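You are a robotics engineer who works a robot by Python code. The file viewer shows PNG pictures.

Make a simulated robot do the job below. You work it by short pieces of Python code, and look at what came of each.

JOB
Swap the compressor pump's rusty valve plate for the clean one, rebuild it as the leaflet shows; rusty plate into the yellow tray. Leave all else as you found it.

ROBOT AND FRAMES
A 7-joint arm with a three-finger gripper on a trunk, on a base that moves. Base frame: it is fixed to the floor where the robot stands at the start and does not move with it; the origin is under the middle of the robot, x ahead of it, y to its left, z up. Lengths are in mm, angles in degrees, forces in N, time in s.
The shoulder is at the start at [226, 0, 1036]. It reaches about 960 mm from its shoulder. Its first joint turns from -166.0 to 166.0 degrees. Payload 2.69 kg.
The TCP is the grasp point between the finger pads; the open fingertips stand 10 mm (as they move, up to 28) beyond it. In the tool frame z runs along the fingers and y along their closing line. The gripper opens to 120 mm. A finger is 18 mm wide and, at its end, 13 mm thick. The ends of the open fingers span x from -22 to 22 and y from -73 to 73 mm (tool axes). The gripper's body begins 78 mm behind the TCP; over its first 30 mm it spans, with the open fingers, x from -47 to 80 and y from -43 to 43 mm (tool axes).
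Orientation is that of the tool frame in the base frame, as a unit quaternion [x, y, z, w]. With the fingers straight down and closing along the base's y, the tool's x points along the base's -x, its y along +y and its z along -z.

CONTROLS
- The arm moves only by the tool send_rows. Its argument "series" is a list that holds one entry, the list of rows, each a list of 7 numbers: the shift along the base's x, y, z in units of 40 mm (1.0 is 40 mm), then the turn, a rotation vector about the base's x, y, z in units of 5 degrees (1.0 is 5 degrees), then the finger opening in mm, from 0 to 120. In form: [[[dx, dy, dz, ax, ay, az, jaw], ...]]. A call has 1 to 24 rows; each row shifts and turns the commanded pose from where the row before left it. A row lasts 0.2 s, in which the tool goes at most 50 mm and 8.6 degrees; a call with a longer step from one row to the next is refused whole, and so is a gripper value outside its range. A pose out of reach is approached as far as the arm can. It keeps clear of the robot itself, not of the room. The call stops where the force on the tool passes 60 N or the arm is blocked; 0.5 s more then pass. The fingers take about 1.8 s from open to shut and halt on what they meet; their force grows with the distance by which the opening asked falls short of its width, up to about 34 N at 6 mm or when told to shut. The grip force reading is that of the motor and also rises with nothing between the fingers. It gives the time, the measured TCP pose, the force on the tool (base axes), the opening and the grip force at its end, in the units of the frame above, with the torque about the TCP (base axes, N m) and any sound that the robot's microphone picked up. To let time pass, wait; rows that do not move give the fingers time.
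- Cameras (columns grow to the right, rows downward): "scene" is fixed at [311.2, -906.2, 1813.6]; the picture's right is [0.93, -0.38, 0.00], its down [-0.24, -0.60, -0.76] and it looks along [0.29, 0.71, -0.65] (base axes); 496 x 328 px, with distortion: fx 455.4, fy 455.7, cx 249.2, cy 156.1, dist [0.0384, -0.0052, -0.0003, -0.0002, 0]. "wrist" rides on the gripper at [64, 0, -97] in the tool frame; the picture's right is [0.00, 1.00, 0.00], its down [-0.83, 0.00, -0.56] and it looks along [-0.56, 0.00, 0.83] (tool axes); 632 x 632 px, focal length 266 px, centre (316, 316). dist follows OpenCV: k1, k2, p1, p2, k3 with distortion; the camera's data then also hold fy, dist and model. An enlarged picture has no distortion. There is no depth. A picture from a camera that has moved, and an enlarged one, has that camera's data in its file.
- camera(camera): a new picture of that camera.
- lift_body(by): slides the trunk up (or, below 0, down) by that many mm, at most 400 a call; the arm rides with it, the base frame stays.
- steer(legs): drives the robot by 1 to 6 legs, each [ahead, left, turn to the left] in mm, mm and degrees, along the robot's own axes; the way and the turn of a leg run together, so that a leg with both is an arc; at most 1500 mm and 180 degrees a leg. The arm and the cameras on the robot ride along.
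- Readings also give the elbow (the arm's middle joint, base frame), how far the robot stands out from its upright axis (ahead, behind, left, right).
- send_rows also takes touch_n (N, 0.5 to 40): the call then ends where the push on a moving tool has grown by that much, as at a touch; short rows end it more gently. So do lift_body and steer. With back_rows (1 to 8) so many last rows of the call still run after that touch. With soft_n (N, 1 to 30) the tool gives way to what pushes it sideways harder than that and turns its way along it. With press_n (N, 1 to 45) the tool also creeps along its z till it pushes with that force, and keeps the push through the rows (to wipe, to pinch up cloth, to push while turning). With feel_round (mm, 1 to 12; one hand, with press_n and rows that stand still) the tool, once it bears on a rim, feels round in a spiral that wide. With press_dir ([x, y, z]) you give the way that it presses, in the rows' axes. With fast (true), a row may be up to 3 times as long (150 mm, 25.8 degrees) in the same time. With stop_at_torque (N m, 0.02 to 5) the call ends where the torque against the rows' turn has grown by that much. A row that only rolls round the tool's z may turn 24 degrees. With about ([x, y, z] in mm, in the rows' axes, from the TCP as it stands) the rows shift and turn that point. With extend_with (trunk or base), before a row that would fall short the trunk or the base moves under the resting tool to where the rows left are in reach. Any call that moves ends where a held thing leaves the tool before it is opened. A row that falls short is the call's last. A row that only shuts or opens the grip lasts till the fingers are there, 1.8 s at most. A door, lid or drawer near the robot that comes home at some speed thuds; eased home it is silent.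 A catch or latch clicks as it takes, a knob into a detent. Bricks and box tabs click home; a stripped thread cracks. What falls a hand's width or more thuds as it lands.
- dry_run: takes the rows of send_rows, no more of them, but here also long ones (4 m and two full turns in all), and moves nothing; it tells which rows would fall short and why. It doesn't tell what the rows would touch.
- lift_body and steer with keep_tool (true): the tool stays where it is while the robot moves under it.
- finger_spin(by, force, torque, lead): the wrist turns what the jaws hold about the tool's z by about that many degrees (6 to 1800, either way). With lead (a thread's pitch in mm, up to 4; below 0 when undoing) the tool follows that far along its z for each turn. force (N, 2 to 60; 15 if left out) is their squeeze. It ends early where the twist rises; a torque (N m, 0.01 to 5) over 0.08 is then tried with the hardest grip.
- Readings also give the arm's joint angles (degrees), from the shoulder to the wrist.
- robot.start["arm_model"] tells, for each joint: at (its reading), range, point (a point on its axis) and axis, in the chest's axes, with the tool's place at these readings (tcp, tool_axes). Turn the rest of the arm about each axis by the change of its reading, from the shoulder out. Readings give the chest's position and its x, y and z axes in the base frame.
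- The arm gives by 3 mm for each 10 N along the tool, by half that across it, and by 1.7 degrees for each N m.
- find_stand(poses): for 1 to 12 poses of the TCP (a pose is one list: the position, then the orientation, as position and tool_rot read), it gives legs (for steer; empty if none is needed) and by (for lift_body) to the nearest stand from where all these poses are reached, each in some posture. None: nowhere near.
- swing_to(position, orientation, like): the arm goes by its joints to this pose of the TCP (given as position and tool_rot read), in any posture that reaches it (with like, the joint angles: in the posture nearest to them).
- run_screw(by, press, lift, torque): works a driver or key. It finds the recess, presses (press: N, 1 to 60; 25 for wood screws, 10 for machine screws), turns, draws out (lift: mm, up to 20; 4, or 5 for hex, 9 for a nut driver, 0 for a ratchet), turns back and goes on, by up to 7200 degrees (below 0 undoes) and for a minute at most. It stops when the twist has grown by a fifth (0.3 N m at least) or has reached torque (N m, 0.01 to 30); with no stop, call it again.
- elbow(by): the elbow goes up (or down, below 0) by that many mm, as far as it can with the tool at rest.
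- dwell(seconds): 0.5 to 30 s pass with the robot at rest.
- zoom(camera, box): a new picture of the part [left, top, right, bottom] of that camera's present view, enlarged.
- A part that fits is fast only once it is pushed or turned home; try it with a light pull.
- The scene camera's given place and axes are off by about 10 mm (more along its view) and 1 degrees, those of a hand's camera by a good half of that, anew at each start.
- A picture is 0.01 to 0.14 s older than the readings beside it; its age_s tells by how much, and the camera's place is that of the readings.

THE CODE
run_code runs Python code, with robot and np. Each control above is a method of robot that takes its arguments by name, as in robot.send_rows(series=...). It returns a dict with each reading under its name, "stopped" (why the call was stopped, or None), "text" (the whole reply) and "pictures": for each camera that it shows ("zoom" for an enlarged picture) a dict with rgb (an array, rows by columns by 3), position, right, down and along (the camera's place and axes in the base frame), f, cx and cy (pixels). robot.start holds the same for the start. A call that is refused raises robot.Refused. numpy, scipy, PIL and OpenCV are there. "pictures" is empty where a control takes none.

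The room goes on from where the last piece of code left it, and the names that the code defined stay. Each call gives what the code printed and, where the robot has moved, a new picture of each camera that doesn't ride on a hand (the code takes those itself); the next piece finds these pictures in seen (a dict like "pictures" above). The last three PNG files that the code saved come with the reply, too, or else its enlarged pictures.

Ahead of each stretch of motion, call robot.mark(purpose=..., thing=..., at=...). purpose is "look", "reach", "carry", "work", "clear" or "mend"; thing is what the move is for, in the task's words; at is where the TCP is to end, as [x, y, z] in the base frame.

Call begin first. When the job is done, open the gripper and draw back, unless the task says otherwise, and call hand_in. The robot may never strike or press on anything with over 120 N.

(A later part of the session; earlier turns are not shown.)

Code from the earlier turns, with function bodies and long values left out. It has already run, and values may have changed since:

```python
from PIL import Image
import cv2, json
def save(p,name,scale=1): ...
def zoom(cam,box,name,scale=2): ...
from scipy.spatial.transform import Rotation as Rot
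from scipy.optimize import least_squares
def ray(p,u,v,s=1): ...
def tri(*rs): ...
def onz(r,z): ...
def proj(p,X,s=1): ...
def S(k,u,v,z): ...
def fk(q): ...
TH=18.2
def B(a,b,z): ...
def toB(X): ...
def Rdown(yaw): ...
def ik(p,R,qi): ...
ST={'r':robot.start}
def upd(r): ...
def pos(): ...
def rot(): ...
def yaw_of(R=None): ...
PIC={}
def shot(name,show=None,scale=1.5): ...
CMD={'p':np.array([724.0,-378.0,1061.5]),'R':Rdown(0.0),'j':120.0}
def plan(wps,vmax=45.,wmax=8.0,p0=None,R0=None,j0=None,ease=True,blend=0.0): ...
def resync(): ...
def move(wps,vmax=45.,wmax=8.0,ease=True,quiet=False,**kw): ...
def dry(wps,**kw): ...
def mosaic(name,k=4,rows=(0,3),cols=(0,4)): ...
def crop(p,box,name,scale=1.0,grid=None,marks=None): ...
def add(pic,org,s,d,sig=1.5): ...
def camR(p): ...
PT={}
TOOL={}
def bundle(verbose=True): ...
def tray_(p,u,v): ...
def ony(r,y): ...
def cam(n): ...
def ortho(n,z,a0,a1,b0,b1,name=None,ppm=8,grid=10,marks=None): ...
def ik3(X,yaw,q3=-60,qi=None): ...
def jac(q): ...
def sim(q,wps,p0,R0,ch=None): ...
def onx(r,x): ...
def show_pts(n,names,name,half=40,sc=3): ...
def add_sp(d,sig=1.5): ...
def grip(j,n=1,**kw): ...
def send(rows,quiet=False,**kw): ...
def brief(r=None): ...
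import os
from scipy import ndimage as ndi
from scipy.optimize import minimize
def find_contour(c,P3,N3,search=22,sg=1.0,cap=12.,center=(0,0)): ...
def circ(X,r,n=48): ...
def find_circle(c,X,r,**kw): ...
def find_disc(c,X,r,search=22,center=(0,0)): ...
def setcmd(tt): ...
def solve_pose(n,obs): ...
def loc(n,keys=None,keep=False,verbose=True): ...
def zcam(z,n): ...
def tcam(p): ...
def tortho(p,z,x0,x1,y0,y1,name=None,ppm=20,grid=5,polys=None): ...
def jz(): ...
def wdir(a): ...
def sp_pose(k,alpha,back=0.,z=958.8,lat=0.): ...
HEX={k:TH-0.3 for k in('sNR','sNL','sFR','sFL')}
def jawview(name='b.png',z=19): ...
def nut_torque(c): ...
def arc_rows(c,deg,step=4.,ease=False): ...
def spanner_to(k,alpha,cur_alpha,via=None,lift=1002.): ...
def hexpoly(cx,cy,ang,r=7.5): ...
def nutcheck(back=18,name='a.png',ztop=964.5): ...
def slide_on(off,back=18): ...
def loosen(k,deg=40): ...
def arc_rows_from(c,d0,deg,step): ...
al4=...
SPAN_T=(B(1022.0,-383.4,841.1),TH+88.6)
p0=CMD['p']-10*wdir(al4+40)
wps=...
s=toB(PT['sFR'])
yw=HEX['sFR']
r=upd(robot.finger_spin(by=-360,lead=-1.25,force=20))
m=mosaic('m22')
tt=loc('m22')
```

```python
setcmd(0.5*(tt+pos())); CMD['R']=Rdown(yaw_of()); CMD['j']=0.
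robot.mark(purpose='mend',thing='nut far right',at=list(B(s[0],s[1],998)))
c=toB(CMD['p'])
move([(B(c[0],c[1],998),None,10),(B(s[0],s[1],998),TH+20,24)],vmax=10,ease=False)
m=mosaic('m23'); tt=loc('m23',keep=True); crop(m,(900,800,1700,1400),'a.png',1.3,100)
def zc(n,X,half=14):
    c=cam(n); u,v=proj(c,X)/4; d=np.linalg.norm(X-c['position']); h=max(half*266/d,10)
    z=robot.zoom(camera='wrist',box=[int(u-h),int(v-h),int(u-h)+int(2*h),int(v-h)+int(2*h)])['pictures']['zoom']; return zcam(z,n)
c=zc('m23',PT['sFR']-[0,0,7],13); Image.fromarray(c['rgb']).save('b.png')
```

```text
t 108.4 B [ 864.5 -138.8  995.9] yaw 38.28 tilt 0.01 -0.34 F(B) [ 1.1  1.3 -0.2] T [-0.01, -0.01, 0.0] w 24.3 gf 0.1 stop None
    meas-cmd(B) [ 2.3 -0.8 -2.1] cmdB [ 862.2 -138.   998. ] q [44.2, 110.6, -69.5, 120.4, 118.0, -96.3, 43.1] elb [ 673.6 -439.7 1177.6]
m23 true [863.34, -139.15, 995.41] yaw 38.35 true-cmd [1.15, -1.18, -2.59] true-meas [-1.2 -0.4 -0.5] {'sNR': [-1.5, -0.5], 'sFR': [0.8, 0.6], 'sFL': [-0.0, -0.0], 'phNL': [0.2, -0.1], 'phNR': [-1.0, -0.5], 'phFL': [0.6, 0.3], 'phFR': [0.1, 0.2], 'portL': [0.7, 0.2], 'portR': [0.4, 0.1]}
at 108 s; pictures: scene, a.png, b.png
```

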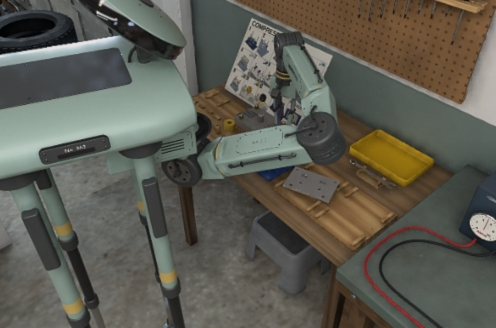

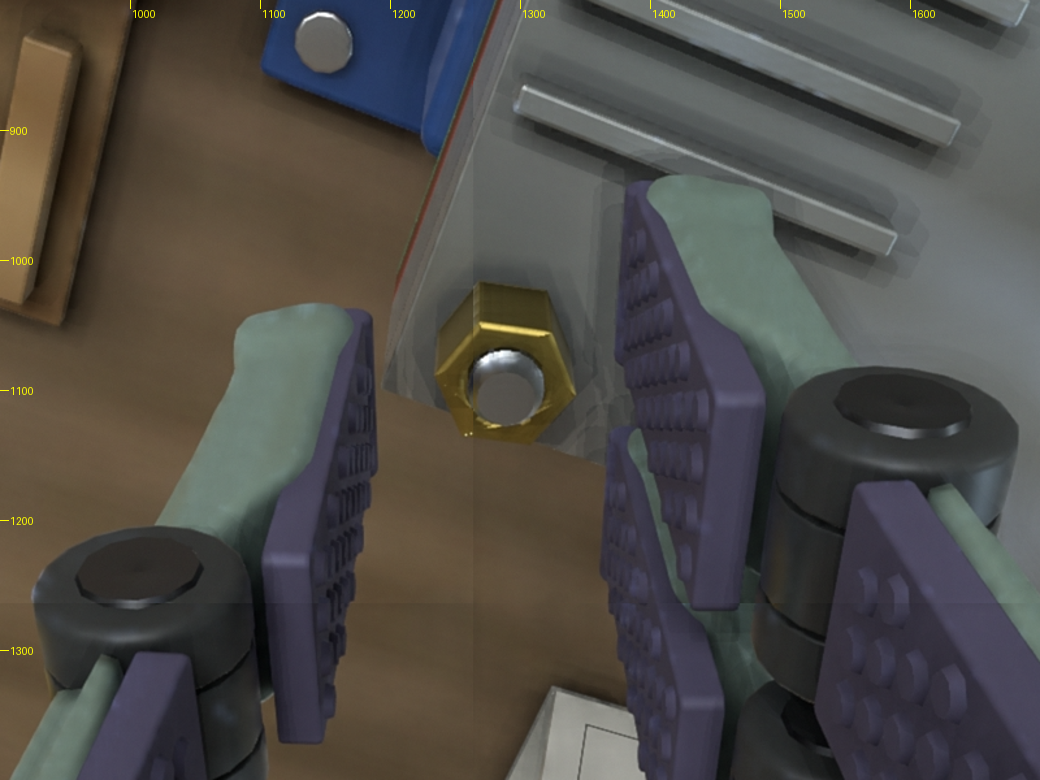

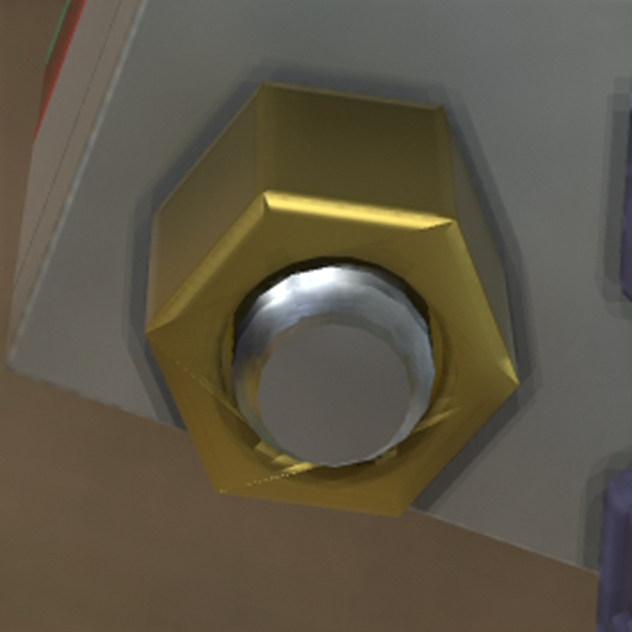

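```python
def fit_hex_pts(c,verts,stud,k,s=1,org=(0,0)):
    ax=onz(ray(c,org[0]+stud[0]/s,org[1]+stud[1]/s),PT[k][2]); U=np.array(verts)/s+org
    best=None
    for a0 in range(0,360,30):
        for sg in(1,-1):
            def f(x): 
                P=np.array([ax+x[2]*wdir(x[1]+sg*60*i) for i in range(6)]); P[:,2]=x[0]; return (proj(c,P)-U).ravel()
            r=least_squares(f,[965,a0,7.5])
            if r.x[2]>0 and (best is None or r.cost<best.cost): best=r
    return round(best.x[0],2),round((best.x[1]-TH)%60,1),round(best.x[2],2),round(np.sqrt(best.cost/6),1)
print(fit_hex_pts(c,[(267,193),(452,222),(519,380),(400,516),(219,492),(146,332)],(334,394),'sFR'))
print(fit_hex_pts(cam('m21'),[(441,295),(566,360),(564,490),(441,549),(320,492),(318,364)],(442,461),'sFR',2.5,(1100,950)))
def fit_hex(c,k,zr=(963,984),axis=None):
    """automatic: top height and vertex angle (bench, mod 60) of the nut on stud k"""
    X=(PT[k] if axis is None else axis).copy(); im=c['rgb'].astype(float); sg=1.0*max(1,c['f']/1800)
    u,v=proj(c,X); h=int(c['f']/np.linalg.norm(X-c['position'])*26); x0=max(int(u)-h,0);y0=max(int(v)-h,0); im=im[y0:int(v)+h,x0:int(u)+h]
    gx=[ndi.gaussian_filter(im[...,i],sg,order=(0,1)) for i in range(3)]; gy=[ndi.gaussian_filter(im[...,i],sg,order=(1,0)) for i in range(3)]
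    t=np.linspace(.12,.88,9)
    def sc(x):
        V=np.array([X+np.r_[x[2],x[3],0]+7.45*wdir(TH+x[1]+60*i) for i in range(7)]); V[:,2]=x[0]; uv=proj(c,V)-[x0+.5,y0+.5]
        Vb=V.copy(); Vb[:,2]-=12; ub=proj(c,Vb)-[x0+.5,y0+.5]
        seg=[(uv[i],uv[i+1]) for i in range(6)]+[(ub[i],ub[i+1]) for i in range(6) if wdir(TH+x[1]+60*i+30)@(c['position']-V[i])>0]
        P=np.vstack([a+t[:,None]*(b-a) for a,b in seg]); N=np.vstack([np.tile([(b-a)[1],-(b-a)[0]]/np.linalg.norm(b-a),(9,1)) for a,b in seg]); g=0
        for i in range(3): g=g+(ndi.map_coordinates(gx[i],P.T[::-1],order=1)*N[:,0]+ndi.map_coordinates(gy[i],P.T[::-1],order=1)*N[:,1])**2
        return np.sqrt(8*np.tanh(np.sqrt(g/3)*sg/8)).mean()-0.1*(x[2]**2+x[3]**2)
    G=[(z,a,0,0) for z in np.arange(zr[0],zr[1],.5) for a in range(0,60,3)]; s=np.array([sc(g) for g in G])
    rs=[minimize(lambda x:-sc(x),G[i],method='Nelder-Mead',options=dict(initial_simplex=np.array(G[i])+np.vstack([np.zeros(4),np.diag([.4,2,.2,.2])]),xatol=.02,fatol=1e-3)) for i in np.argsort(-s)[:3]]
    r=min(rs,key=lambda r:r.fun); return dict(z=round(r.x[0],2),ang=round(r.x[1]%60,1),d=np.round(r.x[2:],2).tolist(),score=round(-r.fun,2))
print(fit_hex(cam('m23'),'sFR')); print(fit_hex(cam('m21'),'sFR')); print(fit_hex(cam('m10'),'sNL'))
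for k in('sNR','sFL'): print(k,fit_hex(cam('m23'),k),HEX[k]-TH)
```

```text
(np.float64(965.44), np.float64(42.2), np.float64(7.43), np.float64(1.9))
(np.float64(964.75), np.float64(33.6), np.float64(7.48), np.float64(0.5))
{'z': np.float64(965.54), 'ang': np.float64(42.2), 'd': [-0.05, 0.0], 'score': np.float64(2.28)}
{'z': np.float64(964.76), 'ang': np.float64(33.5), 'd': [0.01, 0.03], 'score': np.float64(2.46)}
{'z': np.float64(965.29), 'ang': np.float64(59.6), 'd': [-0.23, -0.03], 'score': np.float64(2.54)}
sNR {'z': np.float64(965.35), 'ang': np.float64(37.8), 'd': [0.11, -0.12], 'score': np.float64(2.53)} 36.7
sFL {'z': np.float64(964.94), 'ang': np.float64(37.6), 'd': [-0.05, 0.01], 'score': np.float64(2.36)} 36.7
at 108 s; pictures: none, as the robot has not moved
```

```python
HEX['sFR']=TH+42.2; HEX['sNR']=TH+37.8; HEX['sFL']=TH+37.6
print([l for l in ST['r']['text'].split('\n') if 'allow' in l])
for rows in ([[0,0,0,0,0,-4.7,24]]*5+[[0,0,0,0,0,4.7,24]]*13,[[0,0,0.002,0,0,4.7,24]]*3,[[0,0,0.02,0,0,4.7,24]]*3):
    try: print(robot.dry_run(series=[rows])['text'])
    except robot.Refused as e: print('refused',e)
bundle(); 
for k in ('sNR','sNL','sFR','sFL','hNL','hNR','hFR','peg0','peg1','peg2','peg3'): print(k,toB(PT[k]))
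```

```text
["joints allow a turn about the tool's z of: [130.0, -220.0]"]
every row is in reach
every row is in reach
every row is in reach
m2 rms 0.70 []
m3 rms 0.78 []
s_pump rms 0.84 [('sNL', [0.4, -2.3]), ('dip', [2.1, 0.5])]
s_plate rms 0.56 []
s_left rms 0.45 []
s_right rms 0.66 []
s_span rms 0.67 []
m4 rms 0.29 []
m5 rms 0.30 []
m8 rms 0.44 []
m9 rms 0.23 []
m10 rms 0.32 []
m12 rms 0.54 []
m13 rms 0.49 []
m14 rms 0.41 []
m17 rms 0.26 []
m20 rms 0.50 []
m21 rms 0.63 []
m23 rms 0.51 []
handeye [-0.22, 0.19, -0.17, -2.09, -1.3, -4.97] sd [0.06, 0.05, 0.07, 0.34, 0.3, 0.99] scene [0.26, 0.02, 0.49, 11.26, 5.61, -3.95]
m10 [0.03, -0.03, 0.11, 0.51, -0.3, 0.3]
m12 [0.11, -0.14, -0.24, -0.93, -0.16, -0.03]
m13 [-0.05, -0.03, 0.04, -0.22, 0.37, -0.98]
m14 [0.0, -0.04, 0.05, -0.68, 0.82, 0.48]
m17 [-0.03, 0.12, -0.04, -0.46, -0.56, 0.98]
m2 [0.04, -0.1, -0.08, -0.64, -0.73, -0.11]
m20 [-0.05, 0.1, -0.06, -1.6, 0.31, -1.4]
m21 [-0.09, 0.13, -0.08, -0.03, -0.03, 1.22]
m23 [0.08, -0.03, 0.03, -0.98, -0.77, -0.52]
m3 [0.02, 0.03, -0.08, -0.25, 0.55, 0.22]
m4 [0.11, -0.01, 0.0, 0.73, 0.95, 0.57]
m5 [0.04, 0.04, 0.03, -0.08, 0.82, 0.58]
m8 [0.03, 0.12, 0.08, -0.23, -1.05, 0.06]
m9 [0.02, 0.08, -0.1, -0.55, -1.19, -0.55]
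sNR [ 786.4 -126.5  968.7]
sNL [787.2 -18.4 968.6]
sFR [ 862.4 -138.1  968.7]
sFL [863.4  -7.9 968.7]
hNL [776.5   3.5 952.5]
hNR [ 775.4 -148.2  952.5]
hFR [ 872.1 -149.   952.5]
peg0 [781.7 203.4 809.2]
peg1 [781.9 253.6 809.2]
peg2 [782.2 304.  809.2]
peg3 [782.6 353.5 809.2]
at 108 s; pictures: scene
```

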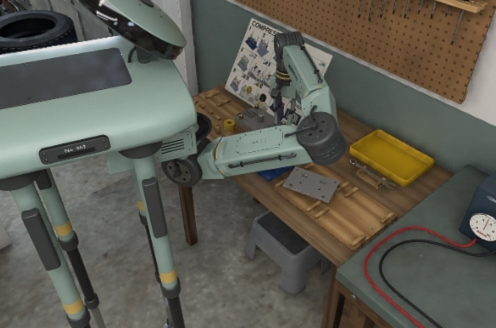

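```python
setcmd(TOOL['m23'][1]); CMD['R']=Rot.from_rotvec(0.7*(TOOL['m23'][0]*CMD['R'].inv()).as_rotvec()*[1,1,0])*CMD['R']
s=toB(PT['sFR'])
def roll_rows(deg,j,dz=0.,ease=True,top=23.9):
    n=int(np.ceil(abs(deg)/top+(1 if ease else 0)-1e-9)); w=np.ones(n)
    if ease and n>2: w[0]=w[-1]=0.5
    w/=w.sum(); return [[0,0,float(dz*x/40),0,0,float(deg*x/5),float(j)] for x in w]
robot.mark(purpose='work',thing='nut far right',at=list(B(s[0],s[1],990.3)))
rows,_=plan([(B(s[0],s[1],992),TH+12,21)],ease=False)
send(rows+roll_rows(-89.8,21,ease=False)+[[0,0,-1.7/40,0,0,0,20]])
m=mosaic('m24'); tt=loc('m24',keep=True); print(fit_hex(cam('m24'),'sFR')); crop(m,(900,800,1700,1400),'a.png',1.0,100)
```

```text
t 110.3 B [ 861.7 -136.8  988.7] yaw -59.59 tilt 0.00 0.00 F(B) [ 0.8 -0.9 -0.2] T [-0.01, -0.02, -0.01] w 19.7 gf 0.1 stop None
    meas-cmd(B) [-0.7  1.3 -1.6] cmdB [ 862.4 -138.1  990.3] q [44.5, 110.7, -70.0, 121.1, 118.0, -95.3, 141.1] elb [ 675.5 -442.3 1175.1]
m24 true [861.23, -137.19, 989.94] yaw -59.56 true-cmd [-1.12, 0.88, -0.36] true-meas [-0.5 -0.4  1.2] {'sNR': [-0.2, -0.0], 'phNL': [-0.1, 0.2], 'phFR': [0.2, -0.2]}
{'z': np.float64(965.46), 'ang': np.float64(42.3), 'd': [-0.04, 0.33], 'score': np.float64(2.15)}
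at 110 s; pictures: scene, a.png
```

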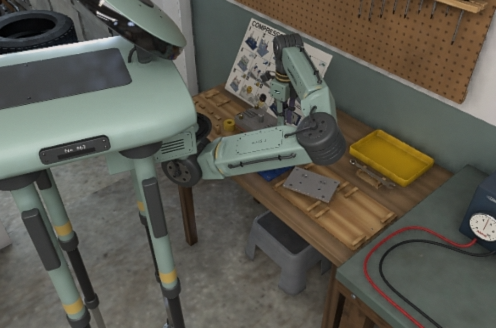

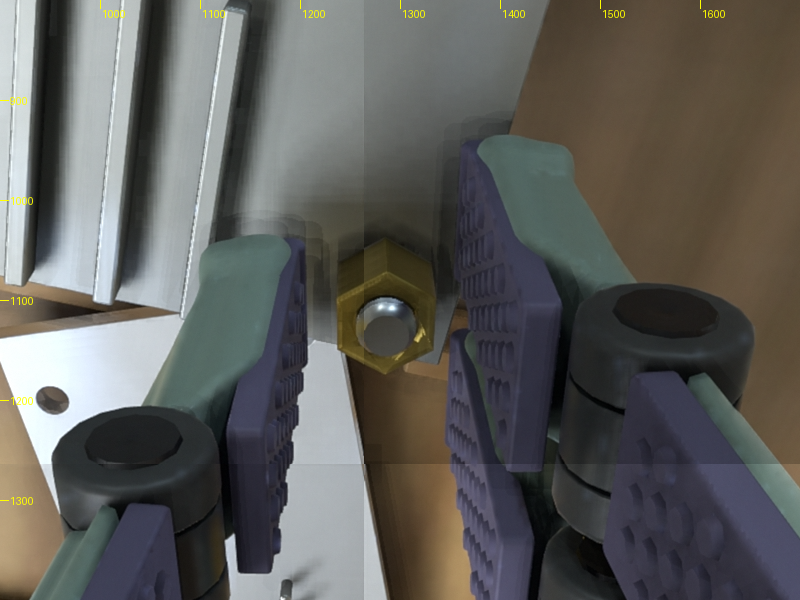

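```python
setcmd(CMD['p']+0.6*(tt-CMD['p']))
rows,_=plan([(B(s[0],s[1],990.3),None,19)],ease=False)
try:
    send(rows+[[0,0,0,0,0,0,8.]]+roll_rows(300,8,1.05))
except robot.Refused as e: print('refused',e)
m=mosaic('m25'); tt=loc('m25',keep=True); print(fit_hex(cam('m25'),'sFR')); crop(m,(1000,900,1600,1350),'a.png',1.5,100)
```

```text
t 114.4 B [ 863.  -136.8  992.3] yaw -119.17 tilt -0.01 0.58 F(B) [ 0.7  4.5 -0.6] T [0.07, 0.01, -0.02] w 12.2 gf 17.5 stop None
    meas-cmd(B) [0.7 1.3 1. ] cmdB [ 862.4 -138.1  991.3] q [41.3, 102.0, -65.8, 121.1, 113.5, -103.2, -155.6] elb [ 696.8 -446.2 1127.2]
m25 true [861.84, -137.86, 991.12] yaw -119.78 true-cmd [-0.51, 0.21, -0.23] true-meas [-1.2 -1.1 -1.2] {'sNL': [1.9, 0.1], 'sFR': [-0.3, 0.3], 'sFL': [-0.4, -0.4], 'phFR': [-0.5, 0.5]}
{'z': np.float64(965.46), 'ang': np.float64(42.7), 'd': [0.02, -0.25], 'score': np.float64(2.37)}
at 114 s; pictures: scene, a.png
```

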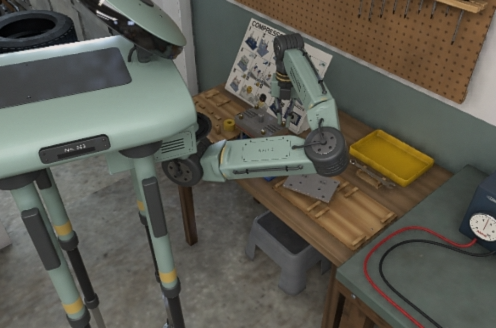

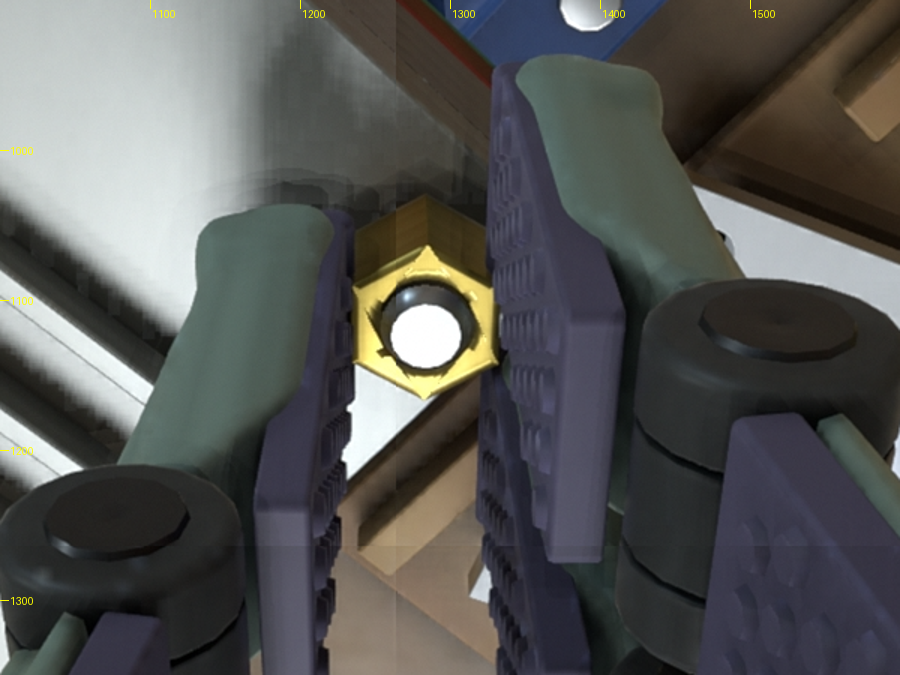

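```python
def nut_h(n,k,zr=(963,984),show=None,use_disc=True):
    c=zc(n,PT[k]-[0,0,4],15); ax=None
    if use_disc:
        c2=dict(c); c2['rgb']=cv2.resize(c['rgb'],None,fx=.5,fy=.5,interpolation=cv2.INTER_AREA); c2.update(f=c['f']/2,cx=c['cx']/2,cy=c['cy']/2)
        o=find_disc(c2,PT[k],2.8,search=16)
        if o and o[1]>0.4: ax=onz(ray(c2,*o[0]),PT[k][2])
    c2=dict(c); c2['rgb']=cv2.resize(c['rgb'],None,fx=.6,fy=.6,interpolation=cv2.INTER_AREA); sc=c2['rgb'].shape[0]/632; c2.update(f=c['f']*sc,cx=c['cx']*sc,cy=c['cy']*sc)
    h=fit_hex(c2,k,zr,axis=ax); X=PT[k] if ax is None else ax
    if show:
        from PIL import ImageDraw
        I=Image.fromarray(c['rgb']); d=ImageDraw.Draw(I)
        V=np.array([X+np.r_[h['d'],0]+7.45*wdir(TH+h['ang']+60*i) for i in range(7)]); V[:,2]=h['z']
        for q in proj(c,V): d.ellipse([q[0]-2,q[1]-2,q[0]+2,q[1]+2],outline=(255,0,255))
        q=proj(c,X); d.ellipse([q[0]-2,q[1]-2,q[0]+2,q[1]+2],outline=(255,0,0)); I.save(show)
    return h,(None if ax is None else toB(ax-PT[k]))
import inspect
print(nut_h('m25','sFR',(963,970),'a.png'))
```

```text
({'z': np.float64(966.6), 'ang': np.float64(41.4), 'd': [0.07, 0.02], 'score': np.float64(2.31)}, array([ 0.1, -0. ,  0. ]))
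at 114 s; pictures: a.png
```

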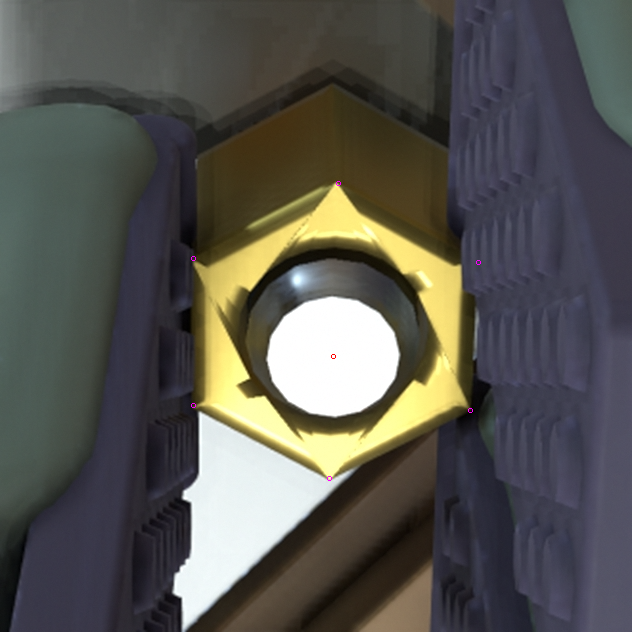

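```python
NUT={'sFR':966.55}
PITCH=1.25
def shot_fast(n):
    p=robot.camera(camera='wrist')['pictures']['wrist']; p.update(tcp=pos(),R=rot(),cmd=CMD['p'].copy(),cmdR=CMD['R'],w=ST['r']['grip_width']); PIC[n]=p; TOOL.pop(n,None); return p
def undo_stroke(k,deg=300,pull=1.2,back=300,zmin=990.3):
    z0=max(zmin,NUT[k]+21); lead=PITCH*deg/360
    send([[0,0,0,0,0,0,20.]]+roll_rows(-back,20,z0-CMD['p'][2])+[[0,0,0,0,0,0,8.]],quiet=True)
    if ST['r']['stopped']: brief(); return None
    w=ST['r']['grip_width']; q1=ST['r']['joint angles'][6]
    rows=roll_rows(deg,8,lead); rows[-1][2]+=pull/40
    r=send(rows,quiet=True); NUT[k]+=lead
    mf=[l for l in r['text'].split('\n') if 'heard' in l]
    print(k,'top %.1f'%NUT[k],'t',r['time_s'],'w',w,r['grip_width'],'F',toB(r['wrist_force']),'Tz',r['torque'][2],'m-c',toB(pos()-CMD['p']),'q7',q1,r['joint angles'][6],'elbz',r['elbow'][2],r['stopped'],mf)
    return r
for i in range(2):
    r=undo_stroke('sFR')
    if r is None or r['stopped'] or r['wrist_force'][2]>-1.2: break
m=mosaic('m26'); tt=loc('m26'); print(nut_h('m26','sFR',(963,974),'a.png'))
```

```text
sFR top 967.6 t 122.9 w 12.2 12.2 F [-2.   2.3 -2.4] Tz -0.05 m-c [-0.3  0.1 -1.6] q7 141.1 -155.4 elbz 1126.9 None []
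sFR top 968.6 t 130.9 w 12.2 12.2 F [-2.6  3.  -3.9] Tz -0.02 m-c [-0.3  0.  -1. ] q7 141.3 -155.5 elbz 1128.4 None []
m26 true [861.99, -137.63, 991.17] yaw -119.13 true-cmd [-0.36, 0.44, -1.38] true-meas [-0.   0.4 -0.3] {'sNL': [2.5, 0.5], 'sFR': [-0.6, 0.9], 'sFL': [-0.3, -0.9], 'phFR': [-0.7, -0.3]}
({'z': np.float64(967.46), 'ang': np.float64(43.6), 'd': [-0.15, -0.28], 'score': np.float64(2.39)}, array([0.1, 0. , 0. ]))
at 131 s; pictures: scene, a.png
```

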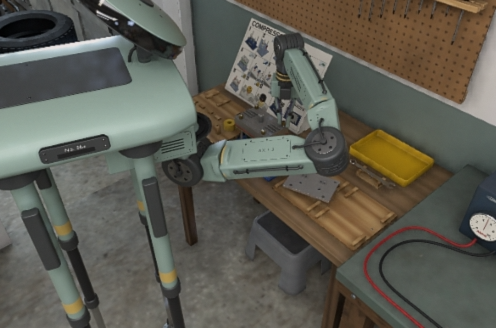

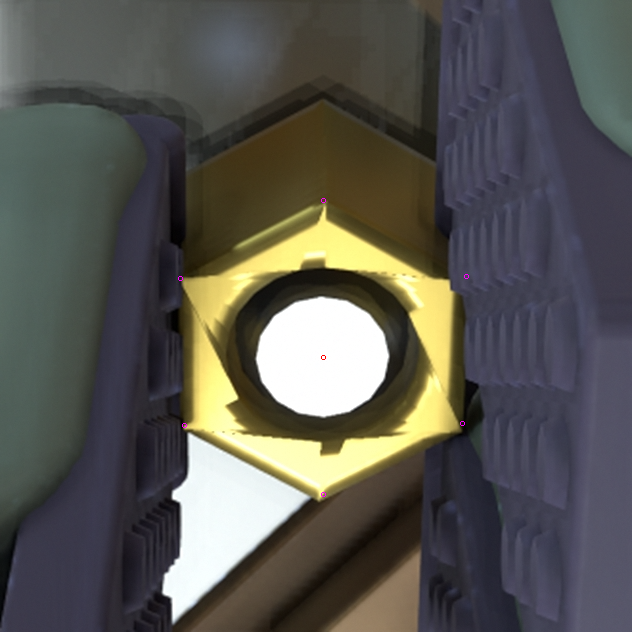

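```python
NUT['sFR']=968.4
for i in range(5):
    r=undo_stroke('sFR',pull=1.4)
    if r is None or r['stopped'] or r['wrist_force'][2]>-1.5: break
m=mosaic('m26'); tt=loc('m26'); print(nut_h('m26','sFR',(966,980),'a.png',use_disc=False))
```

```text
sFR top 969.4 t 138.8 w 12.2 12.2 F [-1.9  2.7 -1.5] Tz -0.02 m-c [-0.4  0.9 -2. ] q7 141.4 -155.2 elbz 1130.1 None []
sFR top 970.5 t 147.2 w 12.2 12.2 F [-1.   0.7  0.8] Tz 0.01 m-c [ 1.8 -0.7 -0.1] q7 141.3 -155.0 elbz 1125.1 None []
m26 true [862.35, -137.86, 992.92] yaw -119.69 true-cmd [0.0, 0.21, 0.03] true-meas [-1.8  0.9  0.1] {'sNL': [-0.3, -0.1], 'sFL': [0.1, -0.0], 'phFR': [-0.2, 0.2]}
({'z': np.float64(972.34), 'ang': np.float64(42.8), 'd': [0.41, -0.33], 'score': np.float64(2.39)}, None)
at 147 s; pictures: scene, a.png
```

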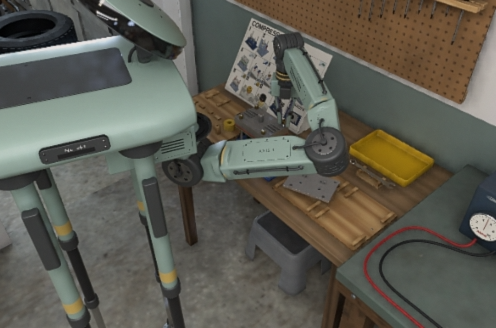

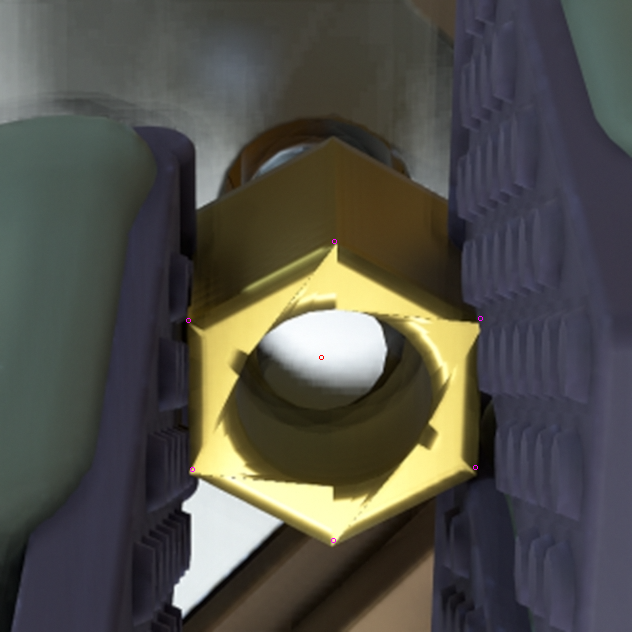

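```python
def held_hex(show=None):
    """the held nut in the tool frame: fit of its top hexagon"""
    z=robot.zoom(camera='wrist',box=[296,262,346,312])['pictures']['zoom']; return z
def pegview(k,name,zplane=None,half=16,mark_r=3.1):
    n='tmp'; shot_fast(n); X=PT[k].copy(); c=zc(n,X,half*1.6); zp=X[2] if zplane is None else zplane; b=toB(X)
    ax=toB(CMD['p'])
    ortho(c,zp,b[0]-half,b[0]+half,b[1]-half,b[1]+half,name,20,5,marks=[(b[0],b[1],mark_r)]); print('meas-cmd',toB(pos()-CMD['p']))
pg=toB(PT['peg0'])
robot.mark(purpose='carry',thing='nut far right',at=list(B(pg[0],pg[1],836)))
c=toB(CMD['p'])
wps=[(B(c[0],c[1],1008),None,None,8),(B(c[0],c[1],1024),TH+210,None,20),(B(835,20,1026),TH+150),(B(795,170,960),TH+90),(B(pg[0],pg[1],885),TH+60),(B(pg[0],pg[1],856),None,None,15)]
rows,_=plan(wps); print(len(rows))
move(wps)
m=mosaic('m27'); tt=loc('m27',keys=['post']); crop(m,(1000,800,1600,1350),'a.png',1.5,100); pegview('peg0','b.png')
```

```text
26
t 153.2 B [782.5 202.9 855. ] yaw 78.23 tilt -0.07 -0.15 F(B) [ 0.5 -0.6 -0.1] T [0.02, -0.03, -0.03] w 12.2 gf 17.7 stop None
    meas-cmd(B) [ 0.9 -0.5 -1. ] cmdB [781.7 203.4 856. ] q [-14.3, 106.8, -93.5, 109.9, 104.9, -81.3, 44.4] elb [ 837.9 -150.9 1137.6]
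no landmarks
meas-cmd [ 0.9 -0.5 -1. ]
at 153 s; pictures: scene, a.png, b.png
```

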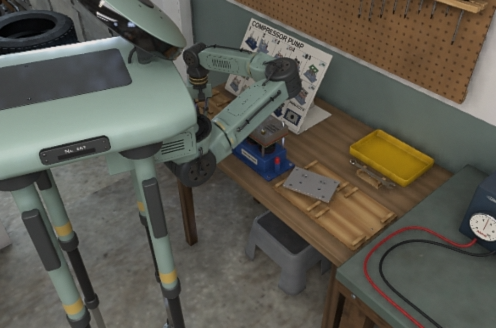

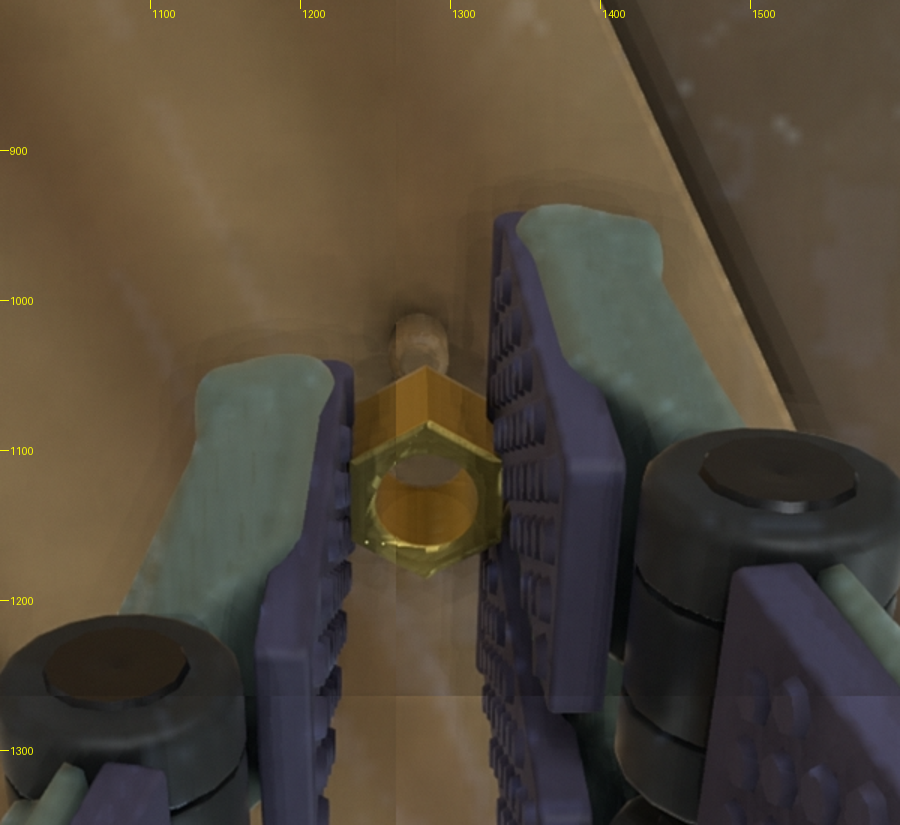

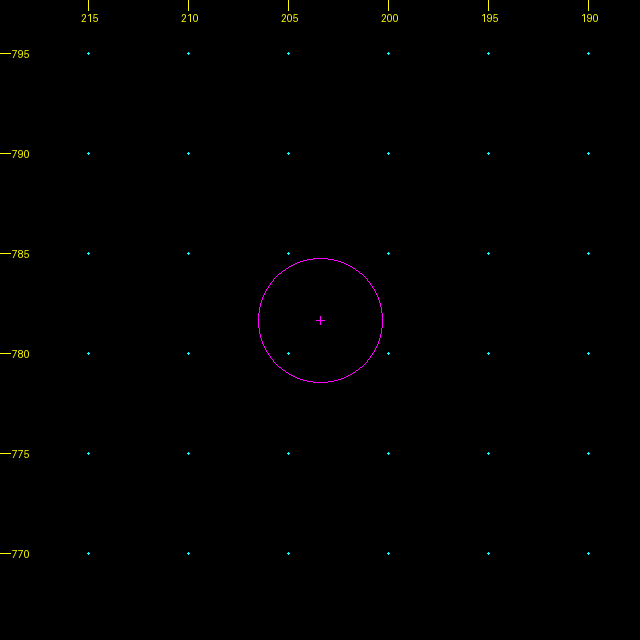

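```python
def zc(n,X,half=14):
    c=cam(n); u,v=proj(c,X)*265.55/c['f']; d=np.linalg.norm(X-c['position']); h=max(half*266/d,10)
    z=robot.zoom(camera='wrist',box=[int(u-h),int(v-h),int(u-h)+int(2*h),int(v-h)+int(2*h)])['pictures']['zoom']; return zcam(z,n)
def axview(zs,name,rs,half=11,ctr=(0,0),box=[285,232,357,304]):
    z=robot.zoom(camera='wrist',box=box)['pictures']['zoom']; ims=[]
    for zt,r_ in zip(zs,rs):
        a=np.linspace(0,2*np.pi,49); pl=[list(zip(ctr[0]+r_*np.cos(a),ctr[1]+r_*np.sin(a))),[(ctr[0]-.4,ctr[1]),(ctr[0]+.4,ctr[1])],[(ctr[0],ctr[1]-.4),(ctr[0],ctr[1]+.4)]]
        tortho(z,zt,-half,half,-half,half,'t.png',22,5,polys=pl); ims.append(np.array(Image.open('t.png')))
    os.remove('t.png'); Image.fromarray(np.hstack(ims)).save(name); return z
zt=0.5*(pos()[2]+CMD['p'][2])
axview([20.6,zt-809.2,zt-803.3],'a.png',[4.4,2.2,3.1]);
```

```text
at 153 s; pictures: a.png
```

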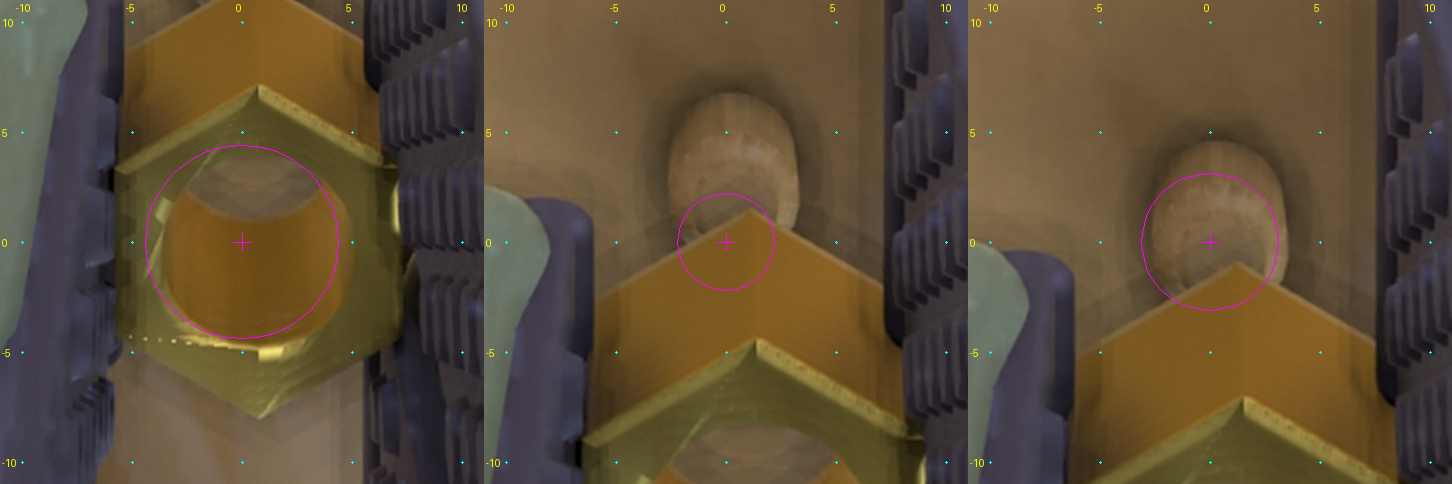

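```python
def shift_tool(x,y): return CMD['p']+CMD['R'].apply([x,y,0])
p=shift_tool(1.3,-0.45); p[2]=843
move([(p,None)],vmax=7,ease=False,quiet=True)
p[2]=832; r=move([(p,None)],vmax=2.8,ease=False,touch_n=2.5)
PEGPOSE={'sFR':('peg0',CMD['p'].copy(),yaw_of(CMD['R']))}
axview([20],'a.png',[4.4]);
```

```text
t 155.5 B [780.8 201.5 834.5] yaw 78.23 tilt -0.07 -0.15 F(B) [-0.1 -0.2  0.9] T [-0.05, -0.01, -0.04] w 12.2 gf 18.0 stop stopped in row 4: the force on the tool changed by as much as was asked; the commanded pose now lies on the row's line, as far along as the tool got
    meas-cmd(B) [-0.6 -0.6  0. ] cmdB [781.4 202.1 834.5] q [-14.4, 105.0, -95.3, 110.8, 102.4, -80.1, 45.2] elb [ 839.6 -147.5 1126.9]
at 156 s; pictures: scene, a.png
```

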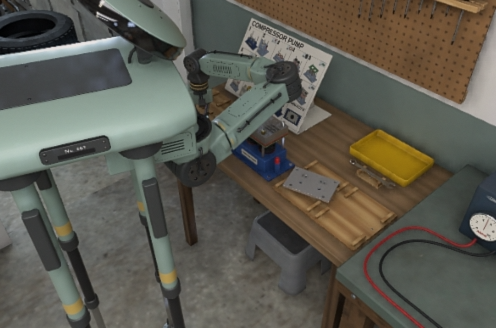

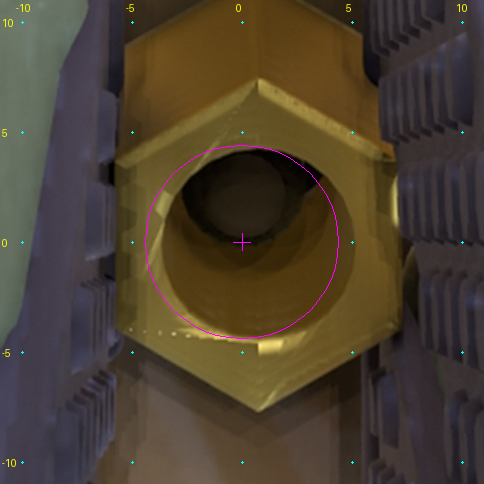

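```python
def allow():
    import re
    l=[l for l in ST['r']['text'].split('\n') if 'allow' in l]; return l
def goto_nut(k,psi,name):
    s=toB(PT[k]); c=toB(CMD['p']); y0=yaw_of(CMD['R'])-TH
    f=lambda t: TH+y0+t*(psi-y0)
    wps=[(B(c[0],c[1],c[2]+25),None,22,15),(B(c[0]+5,min(c[1],max(c[1]-60,150)),940),f(.25),22),(B(795,70,1015),f(.5)),(B(s[0],s[1],1020),f(.95)),(B(s[0],s[1],1000),f(1),21,10)]
    move(wps); m=mosaic(name); return loc(name,keep=True)
robot.mark(purpose='clear',thing='nut far right',at=list(CMD['p']+[0,0,25]))
grip(22,quiet=True)
robot.mark(purpose='reach',thing='nut near right',at=list(PT['sNR']*[1,1,0]+[0,0,990]))
tt=goto_nut('sNR',HEX['sNR']-TH-120,'m28'); print(allow()); crop(PIC['m28'],(0,0,2528,1896),'a.png',0.4,200); print(nut_h('m28','sNR',(963,967)))
print(robot.dry_run(series=[roll_rows(300,20)])['text'])
```

```text
t 161.4 B [ 787.3 -127.8 1001.9] yaw -64.26 tilt -0.29 0.35 F(B) [-0.7  0.  -0.4] T [0.0, 0.01, 0.02] w 21.6 gf 0.0 stop None
    meas-cmd(B) [ 0.9 -1.3  1.9] cmdB [ 786.4 -126.5 1000. ] q [49.5, 110.6, -60.9, 131.7, 125.0, -95.9, 153.7] elb [ 642.4 -458.3 1179.4]
m28 true [786.8, -127.86, 1000.92] yaw -64.10 true-cmd [0.44, -1.35, 0.92] true-meas [-0.5 -0.1 -1. ] {'sFR': [-0.7, -0.4], 'phNL': [-0.2, 0.0], 'phNR': [0.3, 0.4], 'portL': [0.3, -0.1], 'portR': [0.4, 0.1]}
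["joints allow a turn about the tool's z of: [20.0, -330.0]"]
({'z': np.float64(965.1), 'ang': np.float64(37.3), 'd': [-0.37, 0.33], 'score': np.float64(1.74)}, None)
every row is in reach
at 161 s; pictures: scene, a.png
```

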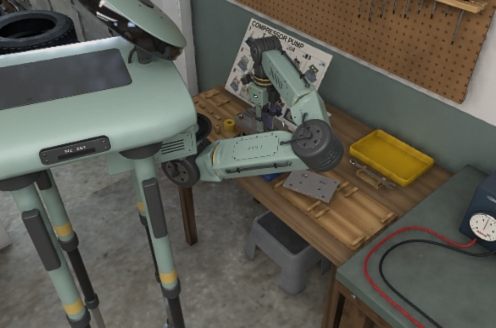

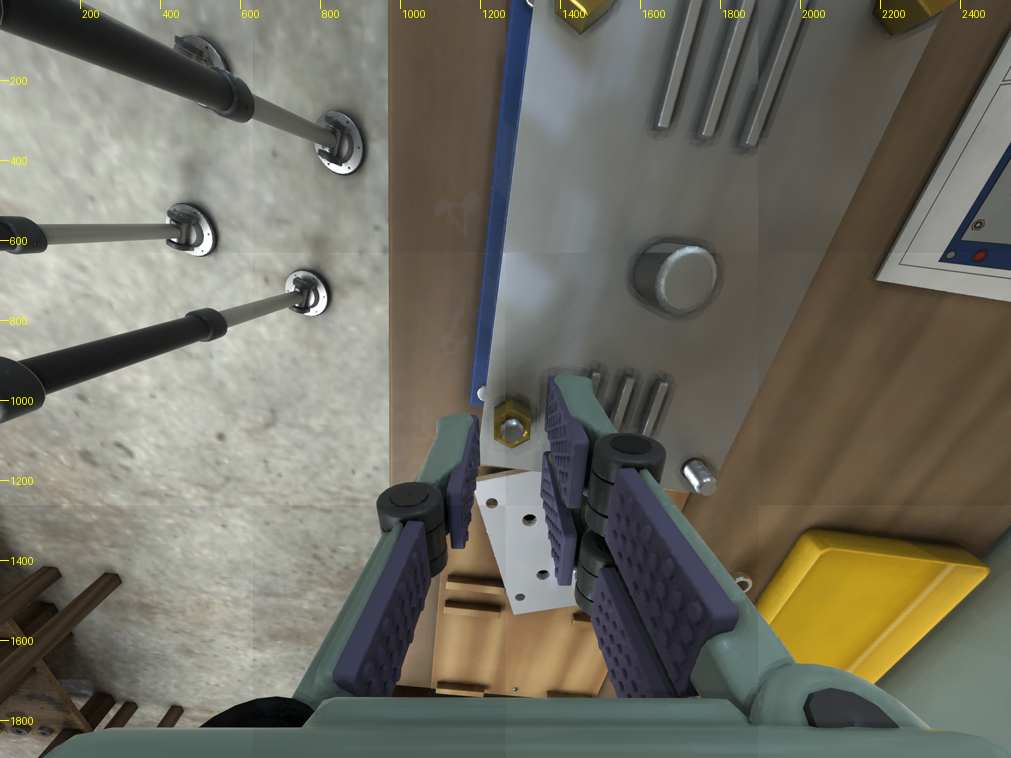

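```python
def stroke(k,deg,pull=0.,back=None,zmin=990.0):
    z0=max(zmin,NUT[k]+21); lead=PITCH*deg/360; rows=[]
    if back:
        send([[0,0,0,0,0,0,20.]]+roll_rows(-back,20,z0-CMD['p'][2])+[[0,0,0,0,0,0,8.]],quiet=True)
        if ST['r']['stopped']: brief(); return None
    else: rows=[[0,0,0,0,0,0,8.]]
    rr=roll_rows(deg,8,lead); rr[-1][2]+=pull/40; rows+=rr
    r=send(rows,quiet=True); NUT[k]+=lead
    mf=[l for l in r['text'].split('\n') if 'heard' in l]
    print(k,'top %.1f'%NUT[k],'t',r['time_s'],'w',r['grip_width'],'F',toB(r['wrist_force']),'Tz',r['torque'][2],'m-c',toB(pos()-CMD['p']),'q7',r['joint angles'][6],'elbz',r['elbow'][2],r['stopped'],mf)
    return r
def spin_off(k,tt,degs,name):
    s=toB(PT[k]); NUT[k]=964.75
    setcmd(CMD['p']+0.6*(tt-CMD['p']))
    move([(B(s[0],s[1],990.0),None,20)],vmax=6,ease=False)
    robot.mark(purpose='work',thing='nut',at=list(B(s[0],s[1],992)))
    for i,d in enumerate(degs):
        r=stroke(k,d,pull=1.5 if i==len(degs)-1 else 0,back=300 if i else None)
        if r is None or r['stopped'] or not(11<r['grip_width']<13.2) or np.linalg.norm(r['wrist_force'])>10: print('check'); break
    m=mosaic(name); loc(name); print(nut_h(name,k,(966,976),'a.png',use_disc=False))
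spin_off('sNR',tt,[300]*5,'m29')
```

```text
t 162.4 B [ 786.2 -125.6  990.3] yaw -63.75 tilt -0.29 0.35 F(B) [-0.1 -0.1  0.6] T [0.01, 0.03, -0.01] w 20.4 gf 0.2 stop None
    meas-cmd(B) [-0.2  0.9  0.3] cmdB [ 786.4 -126.5  990. ] q [49.3, 110.0, -62.2, 132.7, 123.8, -95.0, 153.7] elb [ 644.3 -458.9 1174.2]
sNR top 965.8 t 166.3 w 12.0 F [ 2.9 -3.2  0. ] Tz -0.03 m-c [-0.8  0.9  1.9] q7 -142.9 elbz 1142.8 None []
sNR top 966.8 t 174.4 w 13.3 F [0.8 1.3 3. ] Tz -0.04 m-c [0.2 0.7 1.8] q7 -142.3 elbz 1142.2 None []
check
m29 true [786.28, -126.18, 992.58] yaw -123.66 true-cmd [-0.07, 0.34, 1.54] true-meas [-0.3 -0.3 -0.2] {'sNL': [0.4, -0.2], 'sNR': [-1.0, 0.6], 'sFR': [0.3, 0.1], 'phNL': [-1.2, -0.1], 'phNR': [0.4, 0.4], 'phFL': [-0.2, -0.9], 'phFR': [0.1, -0.1], 'portL': [-0.1, -0.2], 'portR': [0.2, -0.2]}
({'z': np.float64(966.71), 'ang': np.float64(35.8), 'd': [0.21, 0.01], 'score': np.float64(2.37)}, None)
at 174 s; pictures: scene, a.png
```

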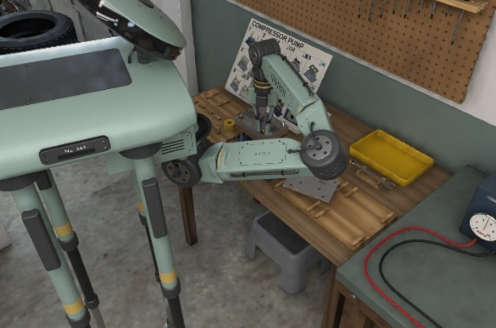

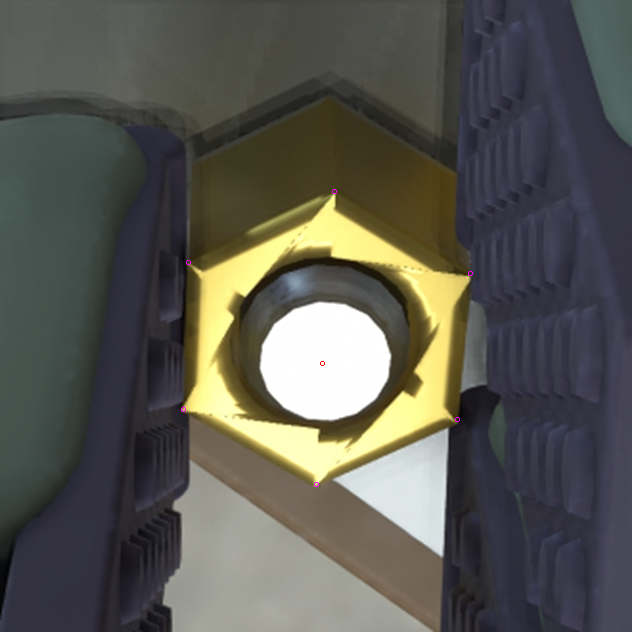

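```python
for i in range(3):
    r=stroke('sNR',300,pull=1.5 if i==2 else 0,back=300)
    if r is None or r['stopped'] or not(11<r['grip_width']<14.5) or np.linalg.norm(r['wrist_force'])>10: print('check'); break
m=mosaic('m29'); loc('m29'); print(nut_h('m29','sNR',(966,976),'a.png',use_disc=False))
```

```text
sNR top 967.9 t 182.4 w 13.3 F [ 2.8 -0.6  0.9] Tz -0.01 m-c [ 0.4 -0.5  2.6] q7 -141.2 elbz 1135.0 None []
sNR top 968.9 t 190.5 w 13.3 F [5.1 1.1 0.7] Tz -0.04 m-c [-0.1  0.2  2.3] q7 -142.7 elbz 1145.2 None []
sNR top 970.0 t 198.9 w 13.3 F [ 0.2  0.  -0.2] Tz 0.02 m-c [-0.2 -0.4  2.1] q7 -142.0 elbz 1139.2 None []
m29 true [785.93, -126.16, 993.21] yaw -123.72 true-cmd [-0.42, 0.35, 0.66] true-meas [-0.3  0.7 -1.4] {'sNL': [0.2, -0.4], 'sNR': [-0.1, -0.3], 'sFR': [-0.1, 1.0], 'phNL': [-1.0, 0.6], 'phNR': [0.5, 0.2], 'phFL': [-0.3, -0.7], 'phFR': [-0.1, -0.3], 'portL': [0.2, -0.4], 'portR': [0.3, -0.4]}
({'z': np.float64(972.14), 'ang': np.float64(33.7), 'd': [0.05, 0.1], 'score': np.float64(2.4)}, None)
at 199 s; pictures: scene, a.png
```

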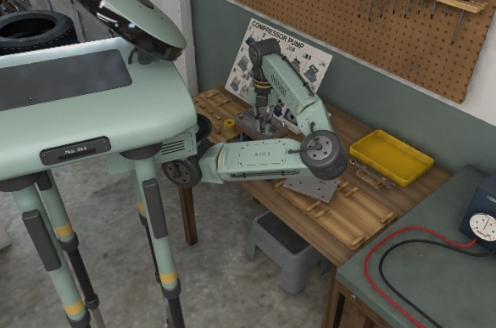

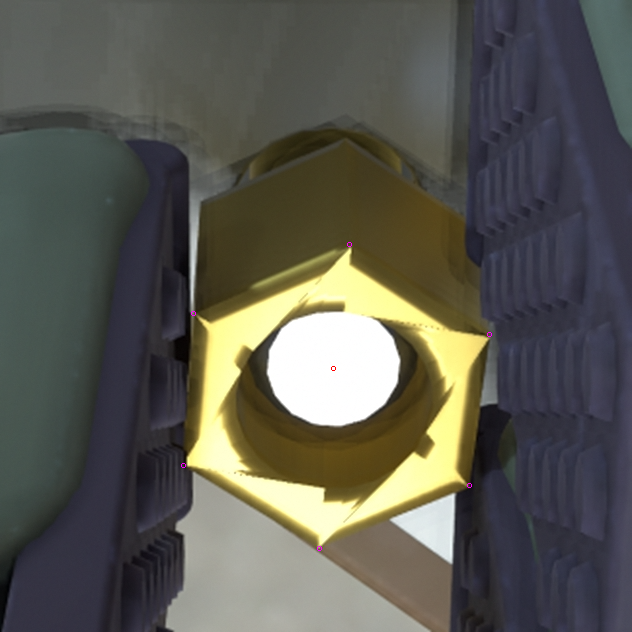

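```python
def to_peg(k,peg,psi=60):
    pg=toB(PT[peg]); c=toB(CMD['p']); y0=(yaw_of(CMD['R'])-TH+100)%360-100
    f=lambda t: TH+y0+t*(psi-y0)
    robot.mark(purpose='carry',thing='nut',at=list(B(pg[0],pg[1],836)))
    r=move([(B(c[0],c[1],1008),None)],vmax=8,ease=False,quiet=True)
    if np.linalg.norm(r['wrist_force'])>4 or r['stopped']: brief(); return
    wps=[(B(c[0],c[1],1022),f(.08),None,20),(B(0.5*(c[0]+pg[0]),max(c[1]+40,30),1024),f(.42)),(B(pg[0]+5,pg[1]-35,960),f(.8)),(B(pg[0],pg[1],890),f(1)),(B(pg[0],pg[1],858),None,None,15)]
    move(wps); zt=0.5*(pos()[2]+CMD['p'][2]); axview([20.6,zt-809.2,zt-803.0],'a.png',[4.4,2.2,3.1])
to_peg('sNR','peg1')
```

```text
t 204.7 B [780.8 254.9 858.4] yaw 78.39 tilt 0.08 -0.21 F(B) [-0.3 -0.1 -0.9] T [0.04, -0.01, -0.05] w 13.3 gf 19.9 stop None
    meas-cmd(B) [-1.1  1.3  0.4] cmdB [781.9 253.6 858. ] q [-22.7, 106.4, -94.8, 101.3, 105.4, -82.5, 43.8] elb [ 834.5 -101.2 1134.7]
at 205 s; pictures: scene, a.png
```

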